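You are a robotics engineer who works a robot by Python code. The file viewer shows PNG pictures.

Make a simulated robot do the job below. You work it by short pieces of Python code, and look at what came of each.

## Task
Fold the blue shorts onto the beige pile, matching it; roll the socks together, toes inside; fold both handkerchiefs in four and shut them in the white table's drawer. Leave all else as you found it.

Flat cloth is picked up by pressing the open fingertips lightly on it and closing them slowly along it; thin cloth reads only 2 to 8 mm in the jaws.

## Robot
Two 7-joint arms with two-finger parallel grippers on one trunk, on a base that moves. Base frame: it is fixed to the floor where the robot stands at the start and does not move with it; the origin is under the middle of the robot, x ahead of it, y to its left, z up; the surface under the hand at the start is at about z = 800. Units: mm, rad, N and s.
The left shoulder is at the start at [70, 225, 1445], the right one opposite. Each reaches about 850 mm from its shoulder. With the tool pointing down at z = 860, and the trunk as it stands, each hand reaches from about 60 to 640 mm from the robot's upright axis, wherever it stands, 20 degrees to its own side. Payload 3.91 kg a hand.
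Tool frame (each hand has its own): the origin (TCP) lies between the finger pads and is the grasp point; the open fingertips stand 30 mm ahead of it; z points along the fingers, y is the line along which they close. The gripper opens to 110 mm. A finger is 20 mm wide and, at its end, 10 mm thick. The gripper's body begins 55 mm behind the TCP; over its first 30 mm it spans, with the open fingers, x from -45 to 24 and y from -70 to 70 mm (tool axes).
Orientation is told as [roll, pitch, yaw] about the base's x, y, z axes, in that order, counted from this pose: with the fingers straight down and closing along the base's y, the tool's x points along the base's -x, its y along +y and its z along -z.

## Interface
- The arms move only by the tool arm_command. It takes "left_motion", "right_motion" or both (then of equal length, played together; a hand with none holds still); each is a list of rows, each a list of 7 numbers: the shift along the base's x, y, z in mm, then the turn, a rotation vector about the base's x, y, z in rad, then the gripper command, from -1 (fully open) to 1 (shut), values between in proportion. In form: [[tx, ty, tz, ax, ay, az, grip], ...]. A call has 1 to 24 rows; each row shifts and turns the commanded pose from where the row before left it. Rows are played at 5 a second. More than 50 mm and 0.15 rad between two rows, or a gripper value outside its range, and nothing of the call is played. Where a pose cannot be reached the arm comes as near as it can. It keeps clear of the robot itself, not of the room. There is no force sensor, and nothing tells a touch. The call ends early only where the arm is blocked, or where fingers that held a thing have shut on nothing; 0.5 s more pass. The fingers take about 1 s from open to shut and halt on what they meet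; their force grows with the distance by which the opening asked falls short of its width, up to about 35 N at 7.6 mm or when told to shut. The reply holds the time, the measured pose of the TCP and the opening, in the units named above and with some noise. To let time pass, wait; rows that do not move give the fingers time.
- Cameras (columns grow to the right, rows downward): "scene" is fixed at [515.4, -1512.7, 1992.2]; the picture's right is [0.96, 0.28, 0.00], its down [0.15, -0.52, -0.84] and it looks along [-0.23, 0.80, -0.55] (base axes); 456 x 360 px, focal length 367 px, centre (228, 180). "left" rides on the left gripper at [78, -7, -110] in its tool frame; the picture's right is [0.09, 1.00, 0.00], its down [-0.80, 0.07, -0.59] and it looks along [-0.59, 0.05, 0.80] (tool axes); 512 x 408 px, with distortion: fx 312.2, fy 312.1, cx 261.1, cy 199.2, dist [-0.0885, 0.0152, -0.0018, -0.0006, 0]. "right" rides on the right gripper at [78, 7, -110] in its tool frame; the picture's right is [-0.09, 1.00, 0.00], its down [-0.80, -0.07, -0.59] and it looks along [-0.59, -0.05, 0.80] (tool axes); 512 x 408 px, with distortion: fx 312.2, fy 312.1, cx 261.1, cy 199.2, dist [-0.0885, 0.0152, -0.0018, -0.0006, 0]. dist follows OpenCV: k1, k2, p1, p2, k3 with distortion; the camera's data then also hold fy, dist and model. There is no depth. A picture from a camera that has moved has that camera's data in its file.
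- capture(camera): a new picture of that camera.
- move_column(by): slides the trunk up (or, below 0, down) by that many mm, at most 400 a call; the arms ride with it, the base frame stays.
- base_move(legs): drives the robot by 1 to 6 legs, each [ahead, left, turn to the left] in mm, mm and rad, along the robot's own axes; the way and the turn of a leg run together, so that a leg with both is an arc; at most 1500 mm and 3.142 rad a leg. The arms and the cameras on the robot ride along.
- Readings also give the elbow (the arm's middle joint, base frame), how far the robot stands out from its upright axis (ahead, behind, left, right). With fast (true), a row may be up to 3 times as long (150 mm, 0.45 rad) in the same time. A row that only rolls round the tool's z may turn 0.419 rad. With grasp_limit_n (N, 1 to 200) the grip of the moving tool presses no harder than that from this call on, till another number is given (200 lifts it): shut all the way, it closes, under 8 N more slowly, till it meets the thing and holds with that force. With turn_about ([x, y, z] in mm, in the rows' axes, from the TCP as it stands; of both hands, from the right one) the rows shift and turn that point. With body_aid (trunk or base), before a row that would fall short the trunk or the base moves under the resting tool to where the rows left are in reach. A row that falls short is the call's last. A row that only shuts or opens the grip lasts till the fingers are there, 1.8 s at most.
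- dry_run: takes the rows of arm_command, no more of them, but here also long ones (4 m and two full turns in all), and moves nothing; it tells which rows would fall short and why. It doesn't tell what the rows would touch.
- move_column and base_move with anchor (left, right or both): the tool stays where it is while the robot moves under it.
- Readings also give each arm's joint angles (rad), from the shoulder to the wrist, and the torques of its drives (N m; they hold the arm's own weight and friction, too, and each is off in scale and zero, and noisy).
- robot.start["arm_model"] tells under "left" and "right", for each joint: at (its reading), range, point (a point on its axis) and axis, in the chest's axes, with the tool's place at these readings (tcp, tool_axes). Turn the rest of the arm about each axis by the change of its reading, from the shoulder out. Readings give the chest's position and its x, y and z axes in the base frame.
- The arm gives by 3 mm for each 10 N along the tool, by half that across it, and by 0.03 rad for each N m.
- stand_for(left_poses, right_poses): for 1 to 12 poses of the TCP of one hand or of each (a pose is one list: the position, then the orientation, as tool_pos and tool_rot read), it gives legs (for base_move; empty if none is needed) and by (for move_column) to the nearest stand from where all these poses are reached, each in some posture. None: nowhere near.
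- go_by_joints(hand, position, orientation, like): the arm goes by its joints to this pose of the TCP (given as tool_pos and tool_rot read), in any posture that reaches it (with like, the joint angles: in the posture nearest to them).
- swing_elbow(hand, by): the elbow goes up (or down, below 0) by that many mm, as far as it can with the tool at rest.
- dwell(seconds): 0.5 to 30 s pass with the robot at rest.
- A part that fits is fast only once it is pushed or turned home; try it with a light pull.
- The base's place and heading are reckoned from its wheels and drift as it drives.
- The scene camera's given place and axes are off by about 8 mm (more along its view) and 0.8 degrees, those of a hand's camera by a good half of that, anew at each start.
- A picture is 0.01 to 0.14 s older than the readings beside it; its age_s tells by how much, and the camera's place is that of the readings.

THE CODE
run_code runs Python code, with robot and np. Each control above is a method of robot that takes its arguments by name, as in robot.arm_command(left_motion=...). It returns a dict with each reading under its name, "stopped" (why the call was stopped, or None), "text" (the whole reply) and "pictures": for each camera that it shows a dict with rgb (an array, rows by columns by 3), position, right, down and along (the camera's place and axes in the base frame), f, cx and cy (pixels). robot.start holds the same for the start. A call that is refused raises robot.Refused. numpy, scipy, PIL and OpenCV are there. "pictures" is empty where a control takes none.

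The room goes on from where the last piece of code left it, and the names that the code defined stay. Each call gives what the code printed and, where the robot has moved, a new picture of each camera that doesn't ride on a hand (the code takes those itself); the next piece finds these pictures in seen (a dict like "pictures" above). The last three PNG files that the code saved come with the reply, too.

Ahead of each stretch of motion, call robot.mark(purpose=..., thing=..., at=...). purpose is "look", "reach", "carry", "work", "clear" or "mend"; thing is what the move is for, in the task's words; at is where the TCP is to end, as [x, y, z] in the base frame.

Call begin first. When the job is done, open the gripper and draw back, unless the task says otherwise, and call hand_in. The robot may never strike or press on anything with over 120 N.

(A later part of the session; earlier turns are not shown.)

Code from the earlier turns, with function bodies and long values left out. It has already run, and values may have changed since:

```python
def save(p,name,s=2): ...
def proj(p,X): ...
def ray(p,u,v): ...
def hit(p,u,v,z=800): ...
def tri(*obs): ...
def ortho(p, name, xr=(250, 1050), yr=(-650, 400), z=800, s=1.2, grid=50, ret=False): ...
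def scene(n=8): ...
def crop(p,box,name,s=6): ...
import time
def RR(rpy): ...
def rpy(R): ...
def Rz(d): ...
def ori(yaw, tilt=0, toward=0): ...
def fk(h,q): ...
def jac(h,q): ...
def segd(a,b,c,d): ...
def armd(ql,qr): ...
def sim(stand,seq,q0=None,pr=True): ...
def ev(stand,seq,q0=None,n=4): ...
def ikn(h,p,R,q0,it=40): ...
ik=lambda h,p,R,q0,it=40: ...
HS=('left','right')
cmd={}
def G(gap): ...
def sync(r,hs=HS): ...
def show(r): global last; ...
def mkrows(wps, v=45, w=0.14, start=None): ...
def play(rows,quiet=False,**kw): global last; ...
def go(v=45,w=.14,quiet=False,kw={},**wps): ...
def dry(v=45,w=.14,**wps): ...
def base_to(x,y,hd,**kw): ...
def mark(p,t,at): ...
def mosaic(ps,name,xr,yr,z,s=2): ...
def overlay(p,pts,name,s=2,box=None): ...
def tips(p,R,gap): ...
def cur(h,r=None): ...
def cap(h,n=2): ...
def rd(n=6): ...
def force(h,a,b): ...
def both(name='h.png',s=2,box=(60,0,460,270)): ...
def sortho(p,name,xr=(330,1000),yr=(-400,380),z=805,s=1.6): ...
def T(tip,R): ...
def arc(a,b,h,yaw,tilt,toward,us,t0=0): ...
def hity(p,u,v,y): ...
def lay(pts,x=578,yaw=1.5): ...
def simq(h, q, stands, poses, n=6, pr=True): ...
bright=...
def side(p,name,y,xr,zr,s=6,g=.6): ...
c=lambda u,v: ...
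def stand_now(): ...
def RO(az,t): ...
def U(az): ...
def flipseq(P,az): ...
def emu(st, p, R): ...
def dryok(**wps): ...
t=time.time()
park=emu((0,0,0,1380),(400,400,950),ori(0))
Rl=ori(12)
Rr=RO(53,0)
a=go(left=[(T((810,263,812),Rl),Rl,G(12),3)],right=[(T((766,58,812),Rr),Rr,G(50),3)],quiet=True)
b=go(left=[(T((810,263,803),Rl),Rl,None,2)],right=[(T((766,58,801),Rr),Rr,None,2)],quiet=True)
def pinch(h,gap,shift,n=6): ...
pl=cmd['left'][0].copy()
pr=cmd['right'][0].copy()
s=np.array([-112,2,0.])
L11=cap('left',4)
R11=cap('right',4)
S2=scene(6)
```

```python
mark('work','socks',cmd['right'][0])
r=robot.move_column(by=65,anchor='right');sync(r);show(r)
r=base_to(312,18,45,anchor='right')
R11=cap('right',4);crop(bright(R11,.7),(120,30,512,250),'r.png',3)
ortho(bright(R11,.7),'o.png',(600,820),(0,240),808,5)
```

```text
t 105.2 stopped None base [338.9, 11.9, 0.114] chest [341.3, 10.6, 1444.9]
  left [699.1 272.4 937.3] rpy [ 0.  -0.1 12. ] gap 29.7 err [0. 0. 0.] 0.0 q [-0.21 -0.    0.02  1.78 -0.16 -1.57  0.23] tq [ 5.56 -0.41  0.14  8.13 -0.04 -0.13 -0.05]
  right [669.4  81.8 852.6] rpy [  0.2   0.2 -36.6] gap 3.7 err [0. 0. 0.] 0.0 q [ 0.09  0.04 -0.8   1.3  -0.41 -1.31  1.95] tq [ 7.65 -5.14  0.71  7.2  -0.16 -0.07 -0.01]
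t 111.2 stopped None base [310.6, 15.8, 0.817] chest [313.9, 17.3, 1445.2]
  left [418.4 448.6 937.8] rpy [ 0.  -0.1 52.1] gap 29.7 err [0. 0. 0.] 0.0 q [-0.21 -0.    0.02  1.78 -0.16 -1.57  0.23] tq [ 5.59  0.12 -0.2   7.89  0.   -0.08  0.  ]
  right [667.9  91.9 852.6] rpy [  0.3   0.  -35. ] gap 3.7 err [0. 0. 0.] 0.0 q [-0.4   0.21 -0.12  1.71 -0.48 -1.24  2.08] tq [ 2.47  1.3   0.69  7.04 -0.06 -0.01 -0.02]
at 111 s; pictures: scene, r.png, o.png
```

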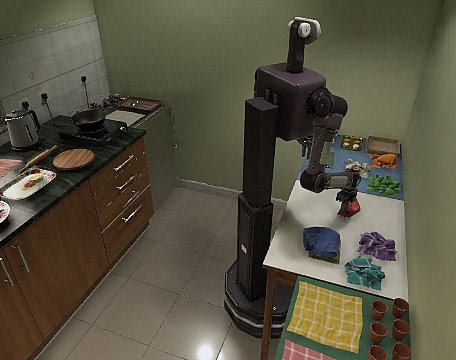

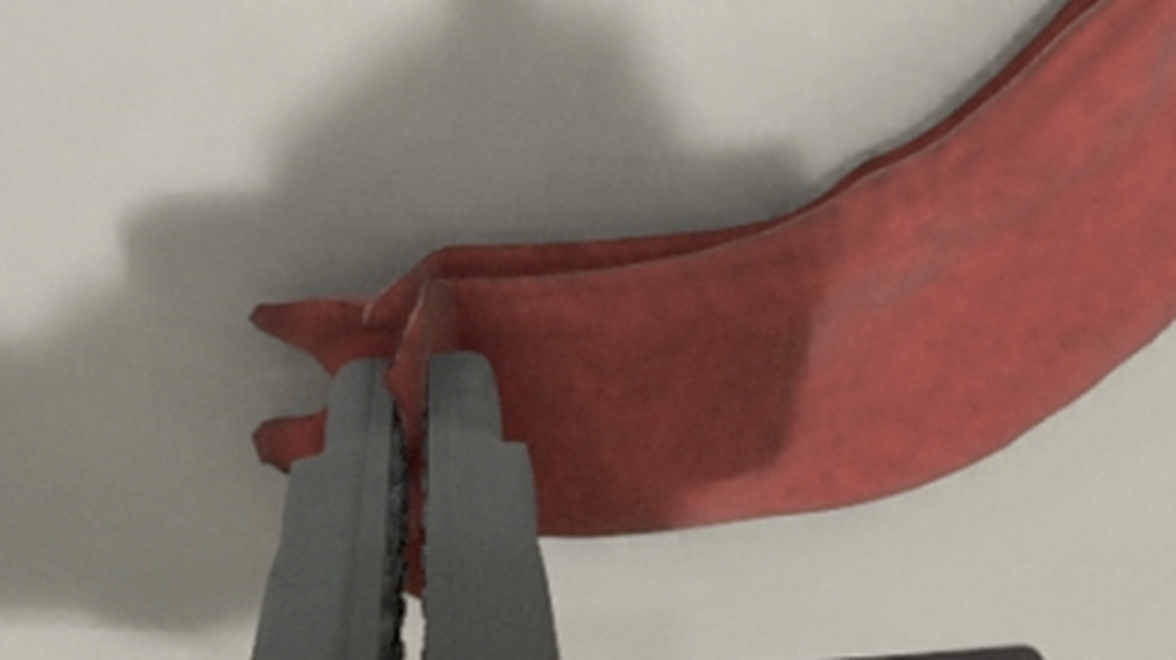

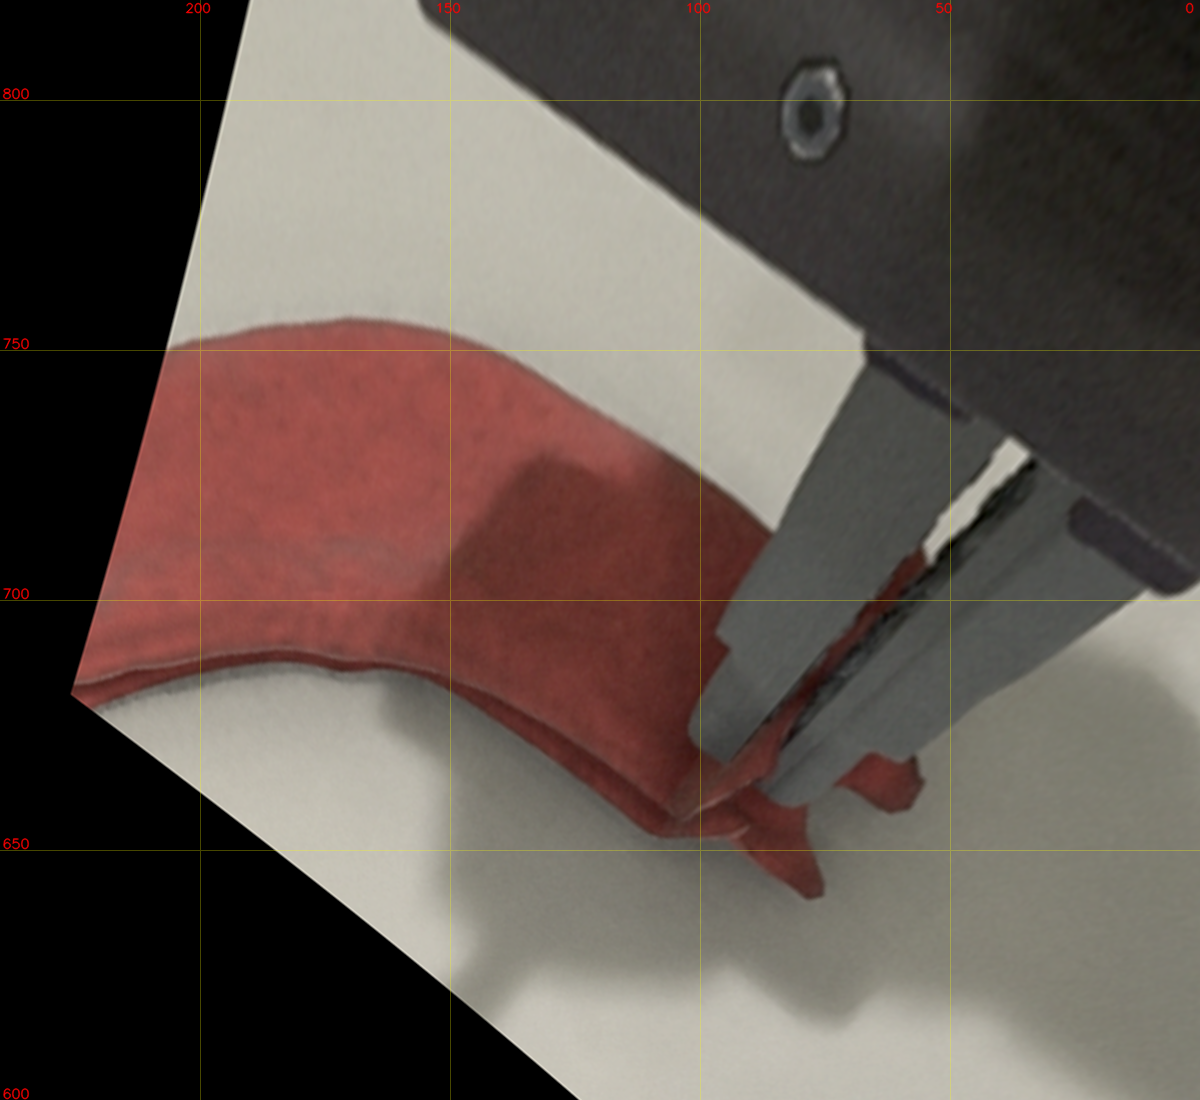

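```python
def PP(P,az,pts):
    P=np.array([P[0],P[1],0.]);u=U(az)
    return [(T(P+u*q[0]+[0,0,q[1]],RO(az,q[2])),RO(az,q[2]),None if len(q)<4 or q[3] is None else G(q[3]))+tuple(q[4:]) for q in pts]
P=(667,91);az=56
w1=PP(P,az,[(-4,838,12),(10,840,28),(26,830,42),(32,817,45)])
w2=PP(P,az,[(36,822,45,20,3),(52,828,42,24,2),(62,862,20,30)])
r=dry(v=20,right=w1+w2)
if 'every' in r['text']:
    mark('work','socks',w1[-1][0])
    go(v=20,right=w1)
    R11=cap('right',4);crop(bright(R11,.7),(120,30,420,250),'r.png',3)
    S2=scene(6);crop(S2,(320,165,400,245),'a.png',12)
```

```text
every row is in reach
t 113.2 stopped None base [310.7, 15.9, 0.817] chest [313.8, 18.1, 1445.2]
  left [417.3 448.  938.1] rpy [ 0.  -0.2 52.1] gap 29.7 err [-1.1 -0.6  0.3] 0.1 q [-0.22 -0.    0.02  1.79 -0.16 -1.57  0.23] tq [ 5.77 -0.37  0.08  7.66 -0.03 -0.06  0.  ]
  right [696.2 134.9 838.7] rpy [-45.    0.  -34.1] gap 3.5 err [-0.6 -0.2  0.5] 0.1 q [ 0.33 -0.02 -0.02  0.72 -0.41 -1.85  1.88] tq [13.34  0.13 -0.54  5.54 -0.16 -0.64 -0.05]
at 114 s; pictures: scene, r.png, a.png
```

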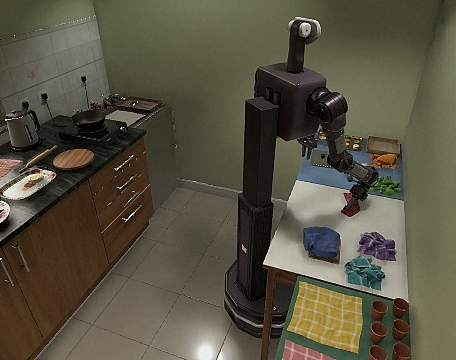

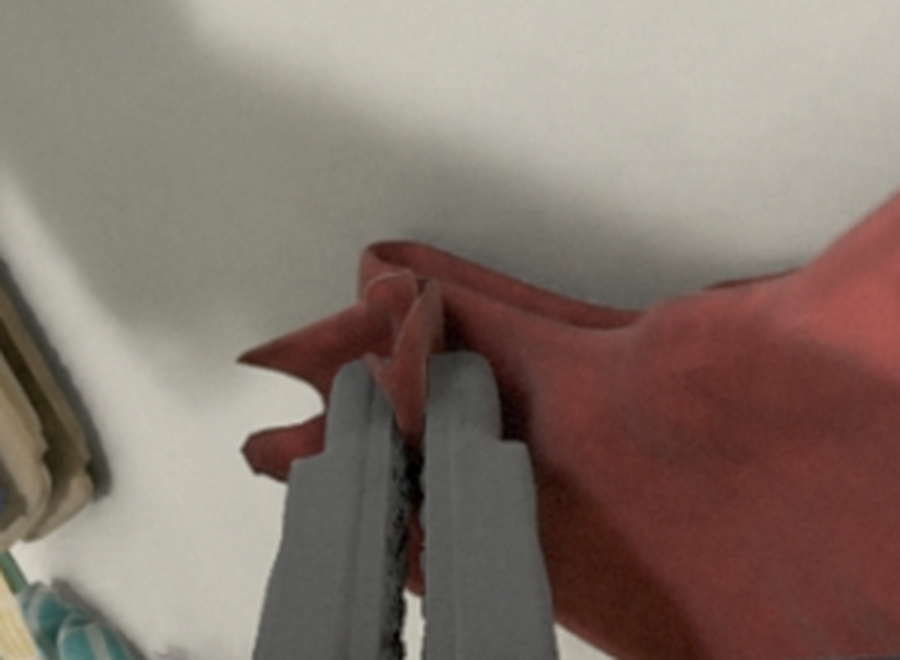

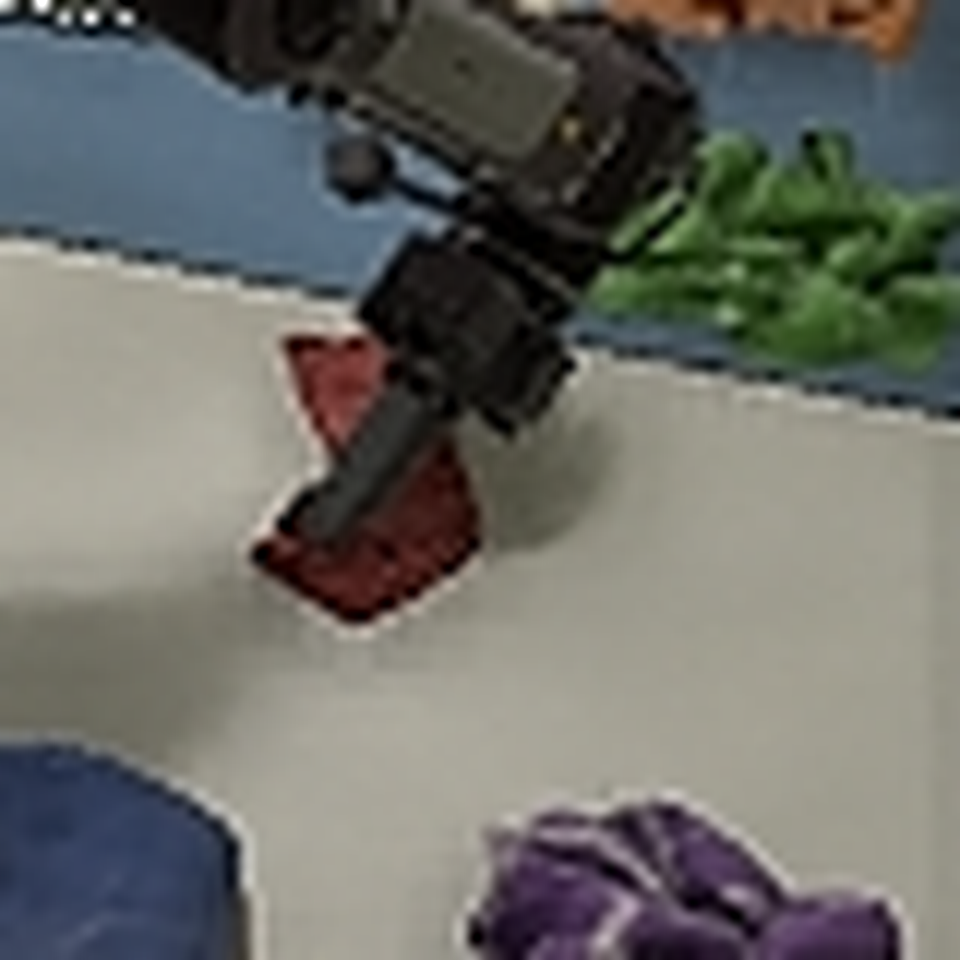

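```python
w2=PP(P,az,[(40,822,45),(47,817,45),(50,822,45,20,3),(62,832,40,24,2),(55,862,15,36),(30,866,-5,44)])
r=dry(v=20,right=w2)
if 'every' in r['text']:
    mark('work','socks',w2[-1][0])
    go(v=20,right=w2)
    R12=cap('right',4);crop(bright(R12,.7),(120,30,512,250),'r.png',3)
    ortho(bright(R12,.7),'o.png',(600,820),(20,260),812,5)
    S2=scene(6);crop(S2,(320,165,400,245),'a.png',12)
```

```text
every row is in reach
t 120.8 stopped None base [310.7, 15.8, 0.817] chest [313.5, 17.7, 1444.9]
  left [418.4 448.9 937.6] rpy [ 0.  -0.1 52.1] gap 29.7 err [ 0.   0.3 -0.2] 0.0 q [-0.21 -0.    0.02  1.78 -0.16 -1.57  0.23] tq [ 5.28  0.44 -0.13  8.06 -0.02 -0.03 -0.02]
  right [682.4 114.7 896.5] rpy [  5.    0.1 -34.1] gap 44.0 err [0.1 1.  0.6] 0.1 q [-0.4   0.19 -0.07  1.83 -0.56 -1.28  2.11] tq [ 3.77  1.01  1.16  6.99 -0.09 -0.01 -0.07]
at 121 s; pictures: scene, r.png, o.png, a.png
```

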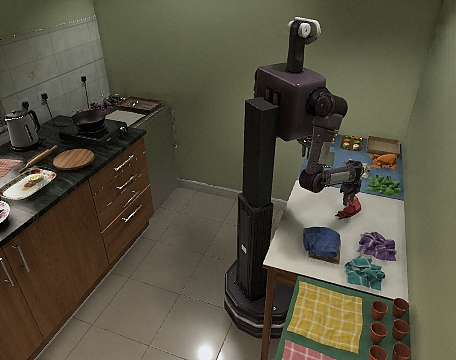

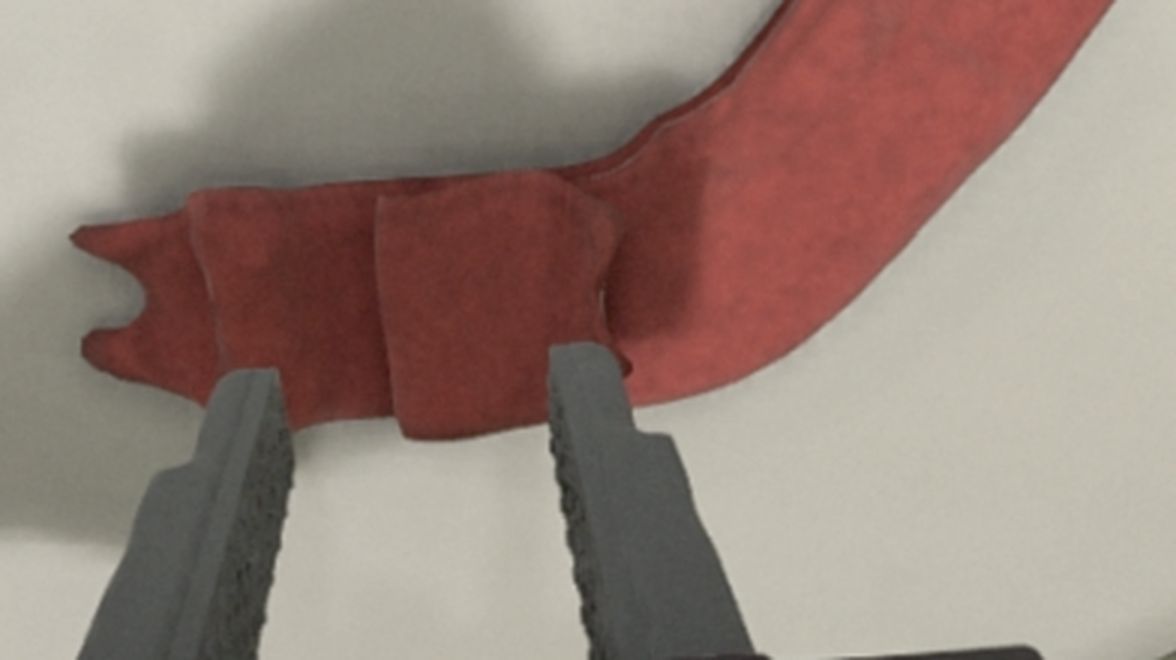

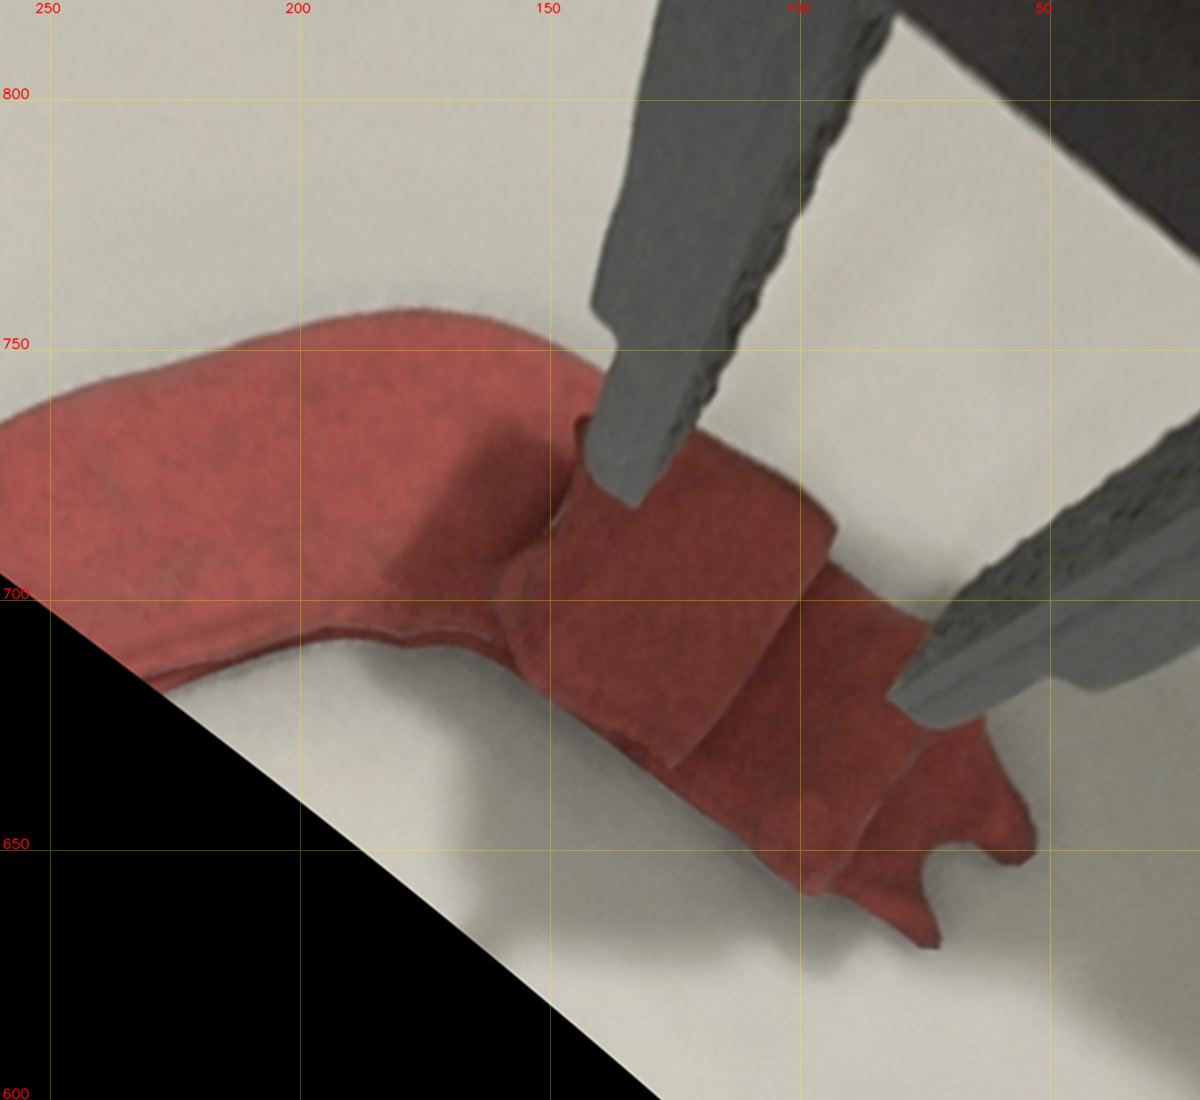

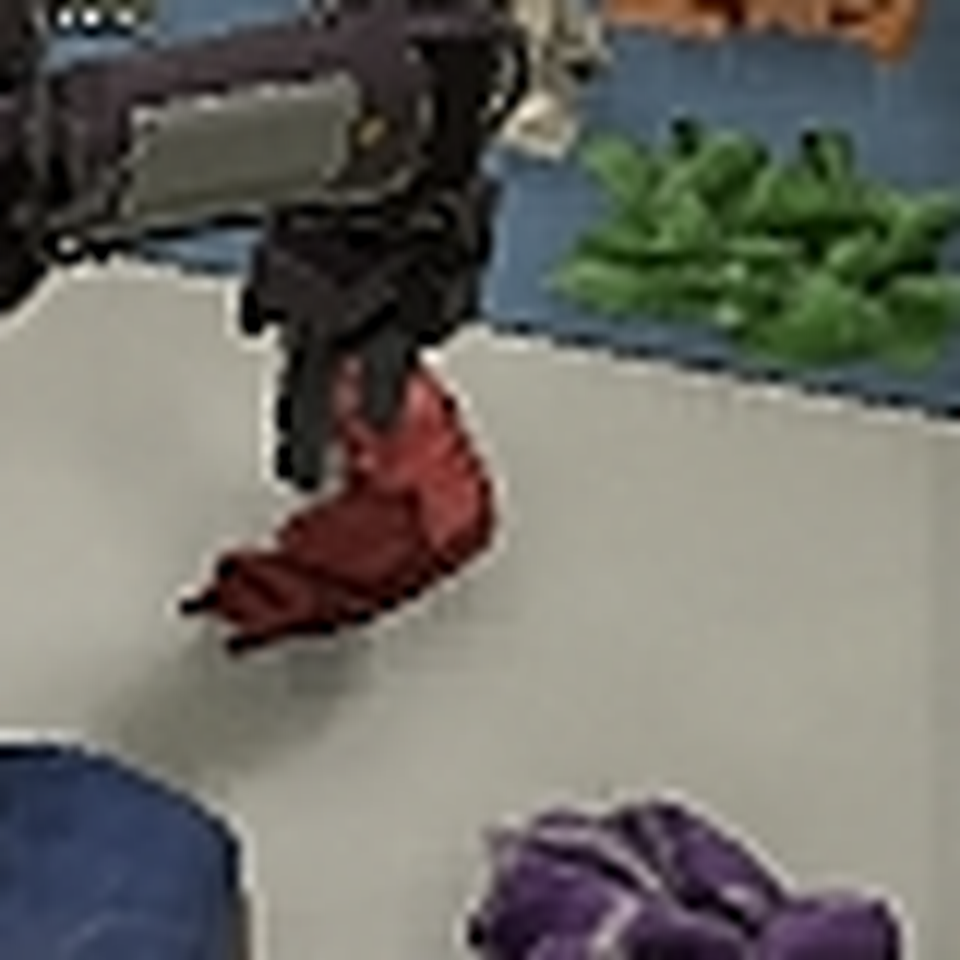

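```python
P=(664,92);az=55
mark('mend','socks',T(np.r_[P,802]-U(az)*15,RO(az,0)))
a=go(v=25,right=PP(P,az,[(-12,835,-3,34),(-15,812,-3,34)]),quiet=True)
b=go(right=PP(P,az,[(-15,799.5,-3,None,2)]),quiet=True);print(b['right_tool_pos'],force('right',a,b))
go(right=pinch('right',34,U(az)*13,5))
R13=cap('right',3);crop(bright(R13,.7),(120,30,512,250),'r.png',3)
```

```text
[653.9, 79.3, 832.3] [ 0.76  0.22 -4.68]
t 125.9 stopped None base [310.7, 15.8, 0.817] chest [312.9, 16.8, 1445.6]
  left [418.  448.3 937.9] rpy [ 0.  -0.2 52.1] gap 29.7 err [-0.4 -0.3  0.1] 0.1 q [-0.21 -0.    0.02  1.78 -0.16 -1.57  0.23] tq [ 5.58 -0.16 -0.04  7.96 -0.01 -0.08 -0.01]
  right [660.7  89.6 831.9] rpy [  3.2   0.1 -35.2] gap 3.3 err [-1.3  0.5  2.1] 0.3 q [-0.4   0.3  -0.22  1.66 -0.39 -1.11  2.12] tq [ 2.57  2.06  0.95  5.78  0.08  0.27 -0.01]
at 126 s; pictures: scene, r.png
```

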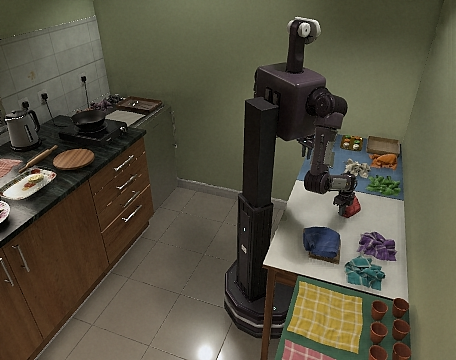

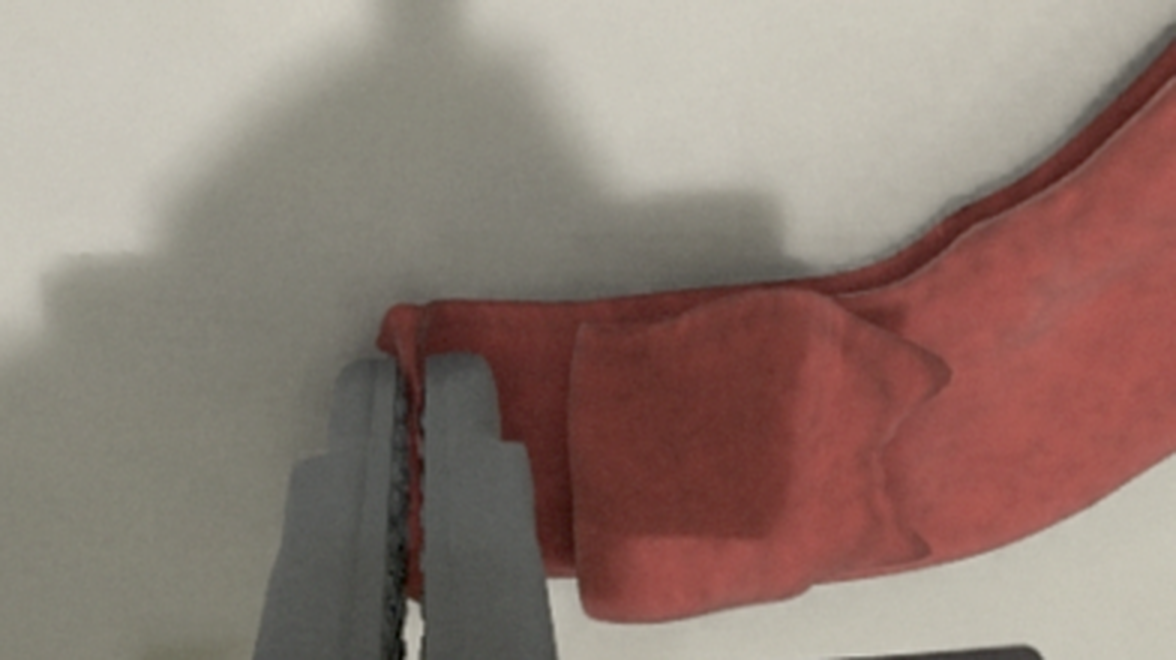

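```python
P=(665,91);az=55
w=PP(P,az,[(0,822,10),(14,836,26),(34,834,40),(47,823,45),(50,827,45,18,3),(60,838,40,22,2),(58,866,15,36),(40,868,-8,44)])
r=dry(v=20,right=w)
if 'every' in r['text']:
    mark('work','socks',w[3][0])
    go(v=20,right=w)
    R12=cap('right',4);crop(bright(R12,.7),(120,30,512,250),'r.png',3)
    ortho(bright(R12,.7),'o.png',(600,820),(20,260),815,5)
    S2=scene(6);crop(S2,(320,165,400,245),'a.png',12)
```

```text
every row is in reach
t 130.2 stopped None base [310.7, 15.8, 0.817] chest [313.7, 16.0, 1445.3]
  left [418.5 447.8 938.2] rpy [ 0.  -0.2 52.1] gap 29.7 err [ 0.1 -0.8  0.4] 0.1 q [-0.21 -0.    0.02  1.78 -0.16 -1.57  0.23] tq [ 6.05  0.51 -0.19  7.67  0.05 -0.04  0.02]
  right [684.8 120.8 898.7] rpy [  8.   -0.2 -34.9] gap 44.0 err [-0.7  0.5  1. ] 0.3 q [-0.39  0.26 -0.13  1.84 -0.52 -1.22  2.17] tq [ 4.1   1.6   1.5   6.99  0.02  0.03 -0.03]
at 130 s; pictures: scene, r.png, o.png, a.png
```

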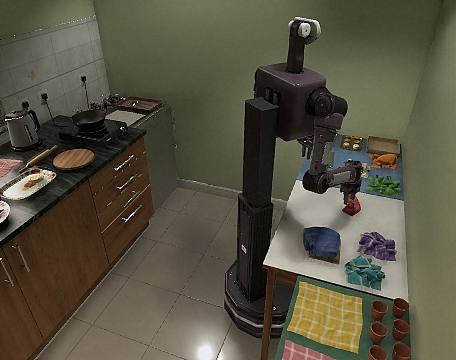

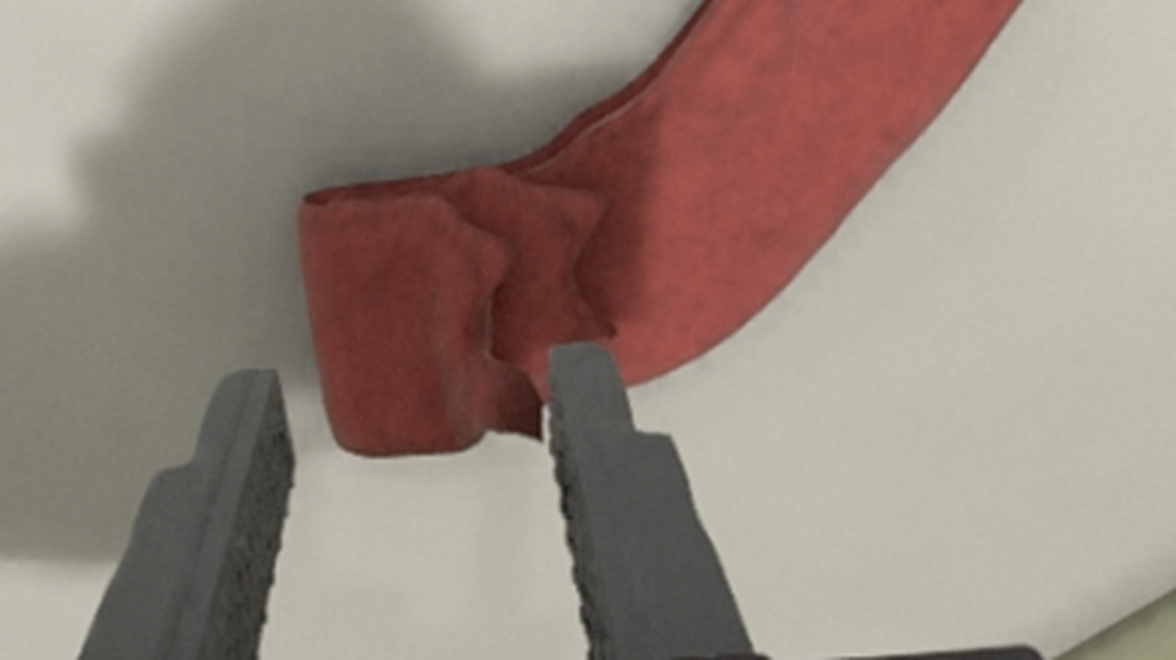

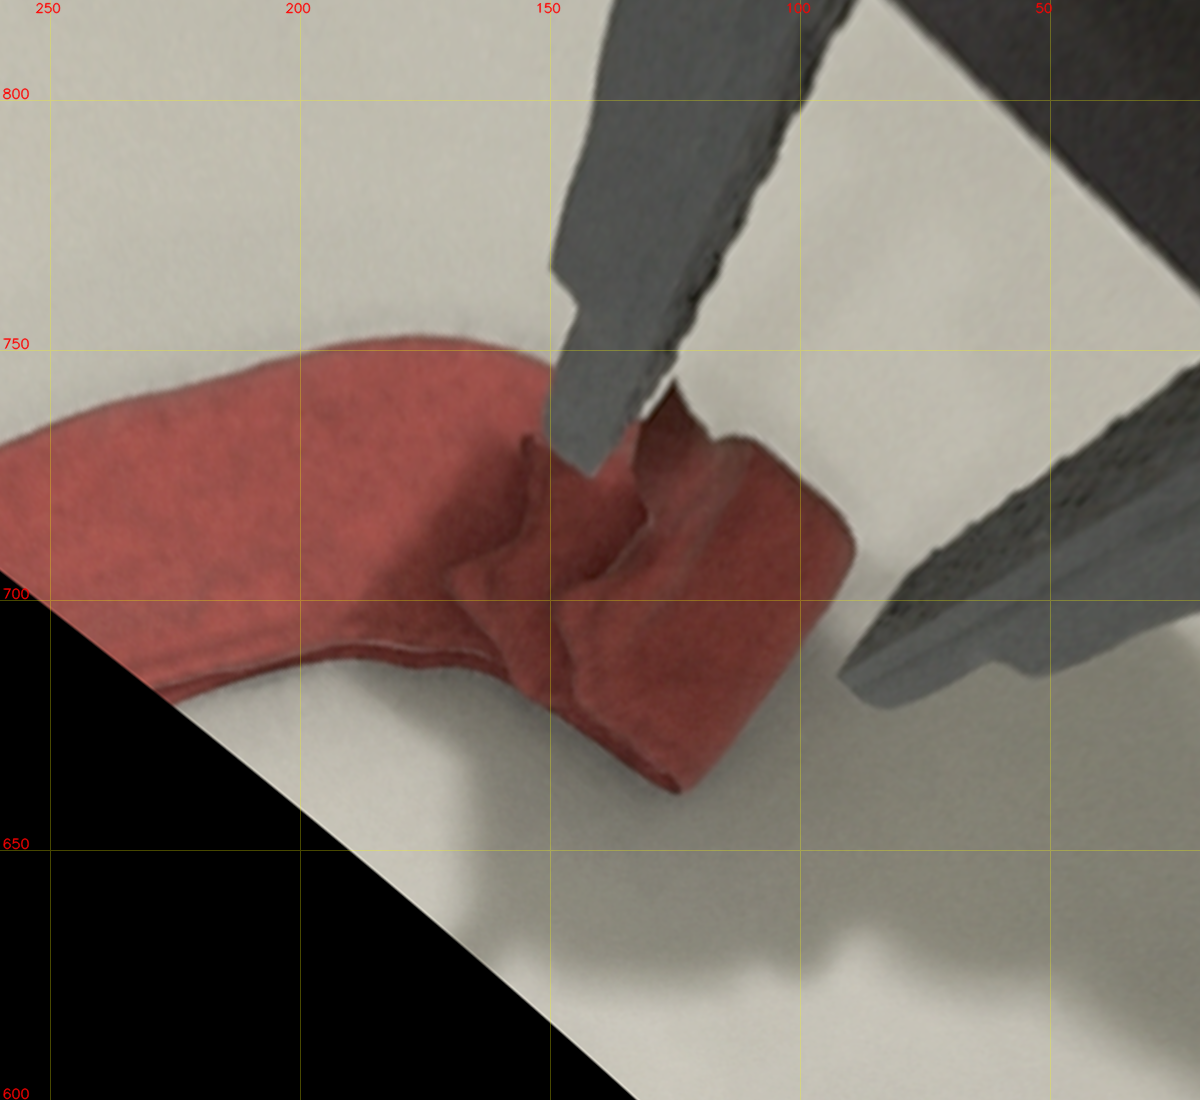

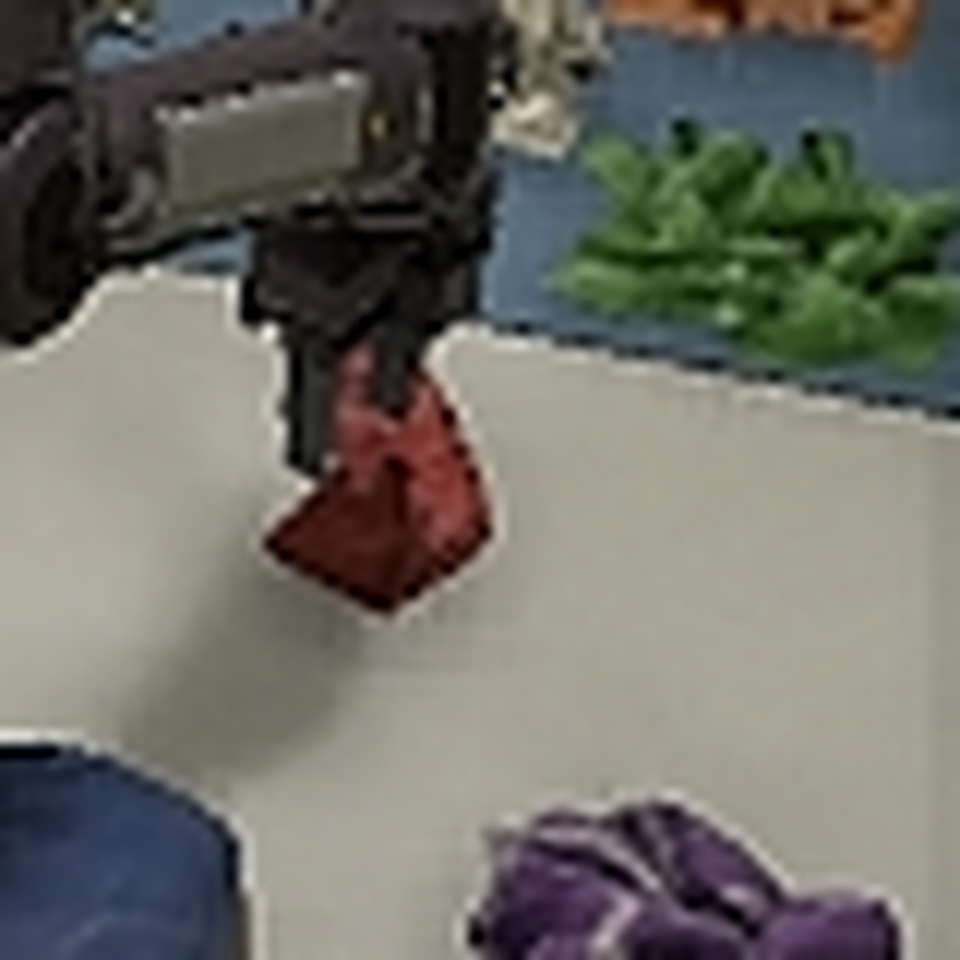

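```python
P=(686,106);az=55
mark('work','socks',T(np.r_[P,805]+U(az)*11,RO(az,-12)))
a=go(v=25,right=PP(P,az,[(8,838,-12,32),(9,818,-12,32)]),quiet=True)
b=go(right=PP(P,az,[(9,803.5,-12,None,2)]),quiet=True);print(b['right_tool_pos'],cmd['right'][0],force('right',a,b))
R13=cap('right',3);crop(bright(R13,.7),(120,30,512,250),'a.png',3)
go(right=PP(P,az,[(9.5,803.5,-12,27),(16,803.3,-18,14,4),(20,803.3,-22,0,2),(20,803.6,-22,0,3)]))
R13=cap('right',3);crop(bright(R13,.7),(120,30,512,250),'r.png',3)
```

```text
[687.5, 108.7, 834.9] [687.58 108.26 832.84] [ 2.17  1.41 -4.92]
t 134.5 stopped None base [310.7, 15.8, 0.817] chest [312.8, 16.5, 1444.8]
  left [418.1 448.3 938. ] rpy [ 0.  -0.2 52.1] gap 29.7 err [-0.3 -0.3  0.2] 0.1 q [-0.21 -0.    0.02  1.78 -0.16 -1.57  0.23] tq [ 5.12  0.01 -0.02  8.16 -0.02 -0.06  0.  ]
  right [690.  112.7 833.5] rpy [ 22.1   0.1 -35. ] gap 7.0 err [-1.  -0.5  2.1] 0.2 q [-0.42  0.46 -0.38  1.67 -0.09 -0.74  2.09] tq [ 1.64  3.56  1.66  5.24  0.34  0.22 -0.01]
at 135 s; pictures: scene, a.png, r.png
```

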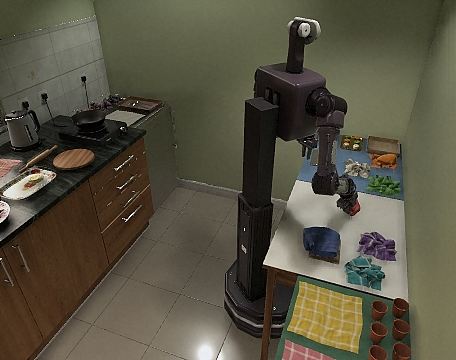

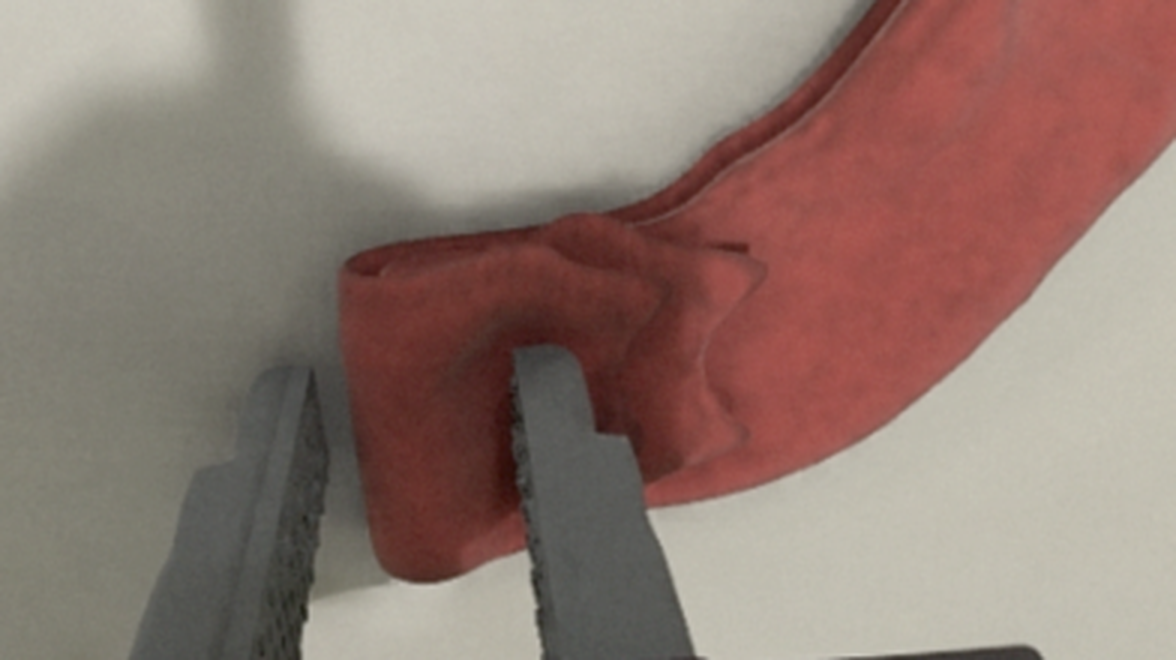

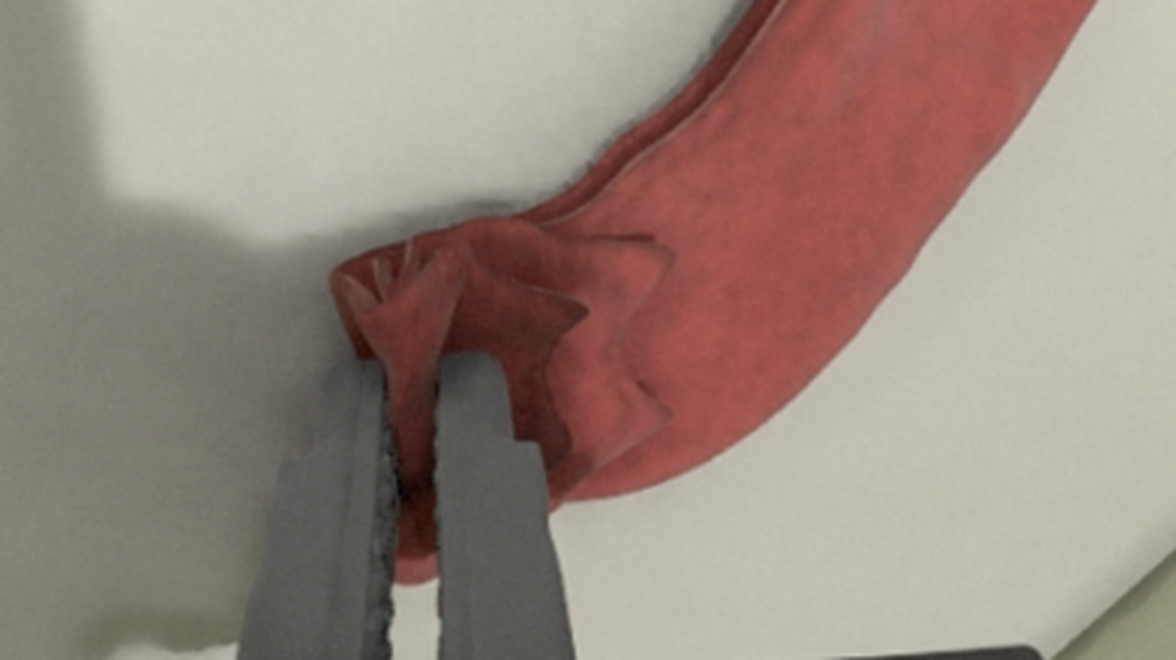

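```python
w=PP(P,az,[(10,811,-18),(-20,818,-8),(-18,834,12),(0,840,30),(16,834,42),(23,825,45)])
w2=PP(P,az,[(27,829,45,20,3),(42,836,42,26,2),(42,868,15,36),(22,872,-8,44)])
r=dry(v=20,right=w+w2)
if 'every' in r['text']:
    mark('work','socks',w[-1][0])
    go(v=20,right=w)
    R13=cap('right',3);crop(bright(R13,.7),(120,30,420,250),'r.png',3)
    S2=scene(6);crop(S2,(320,165,400,245),'a.png',12)
```

```text
every row is in reach
t 137.7 stopped None base [310.7, 15.9, 0.817] chest [314.3, 18.5, 1445.1]
  left [417.6 448.2 938. ] rpy [ 0.  -0.2 52.1] gap 29.7 err [-0.8 -0.4  0.2] 0.1 q [-0.22 -0.    0.02  1.79 -0.16 -1.57  0.23] tq [ 5.47 -0.2   0.03  7.71 -0.01 -0.01 -0.01]
  right [710.6 142.1 846.8] rpy [-44.9   0.1 -35.1] gap 6.6 err [-0.8 -0.1  0.6] 0.2 q [ 0.41 -0.02  0.05  0.62 -0.6  -1.85  2.04] tq [13.62 -0.43 -0.55  5.41 -0.21 -0.54 -0.03]
at 138 s; pictures: scene, r.png, a.png
```

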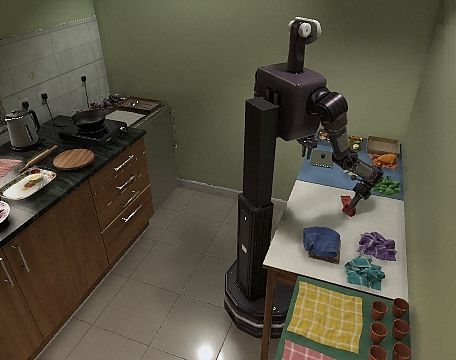

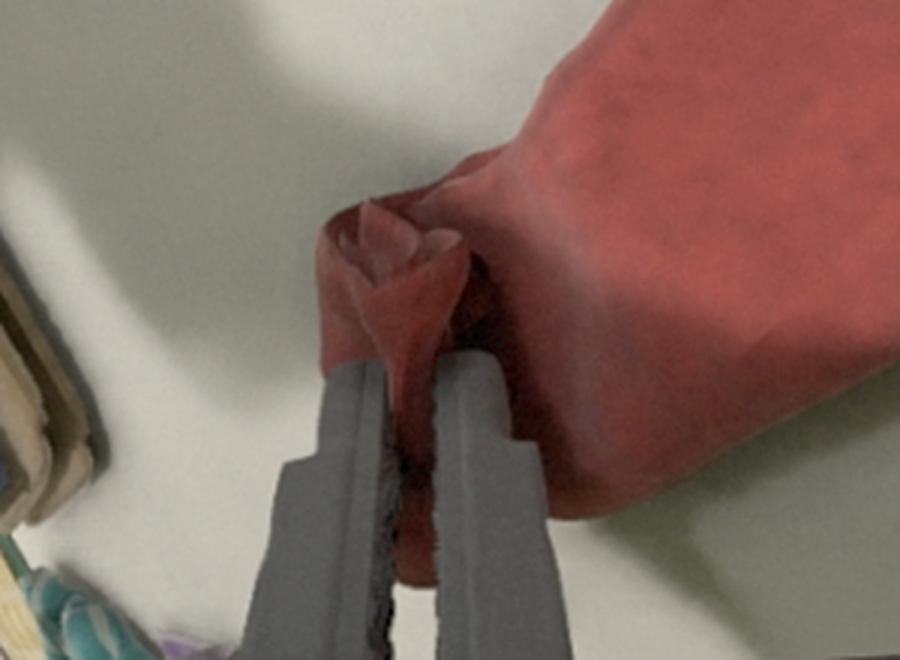

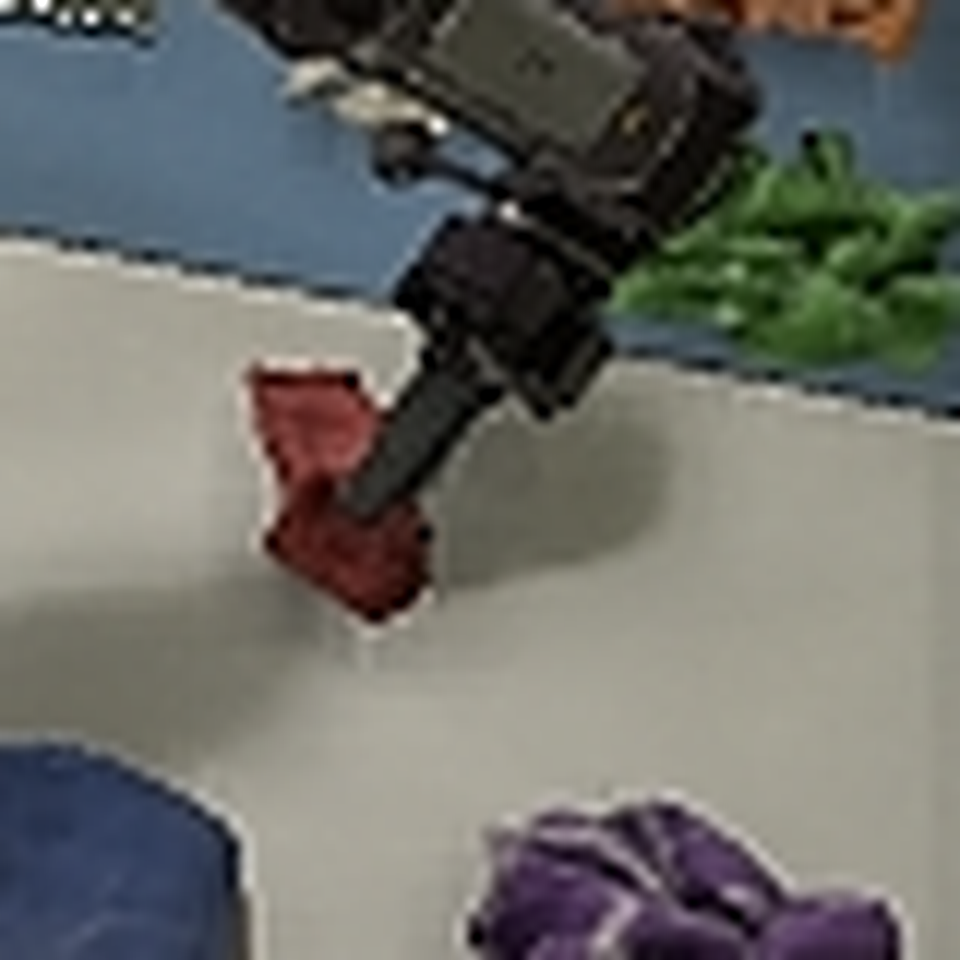

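```python
w2=PP(P,az,[(29,822,45),(31,824,45,16,3),(50,826,38,18,3),(50,845,25,26),(36,872,0,44)])
r=dry(v=20,right=w2)
if 'every' in r['text']:
    mark('work','socks',w2[2][0])
    go(v=20,right=w2)
    R12=cap('right',4);crop(bright(R12,.7),(120,30,512,250),'r.png',3)
    ortho(bright(R12,.7),'o.png',(600,820),(40,280),815,5)
    S2=scene(6);crop(S2,(320,165,400,245),'a.png',12)
```

```text
every row is in reach
t 140.9 stopped None base [310.7, 15.8, 0.817] chest [313.4, 16.8, 1445.2]
  left [418.2 448.1 938.1] rpy [ 0.  -0.2 52.1] gap 29.7 err [-0.2 -0.5  0.3] 0.1 q [-0.21 -0.    0.02  1.78 -0.16 -1.57  0.23] tq [ 5.93  0.4  -0.11  7.63  0.03 -0.03  0.01]
  right [706.1 134.9 903.4] rpy [  0.2   0.  -34.9] gap 43.8 err [-0.5 -0.6  1.4] 0.3 q [-0.24  0.09  0.02  1.71 -0.77 -1.44  2.19] tq [ 6.34  0.32  0.32  6.79 -0.15  0.09 -0.04]
at 141 s; pictures: scene, r.png, o.png, a.png
```

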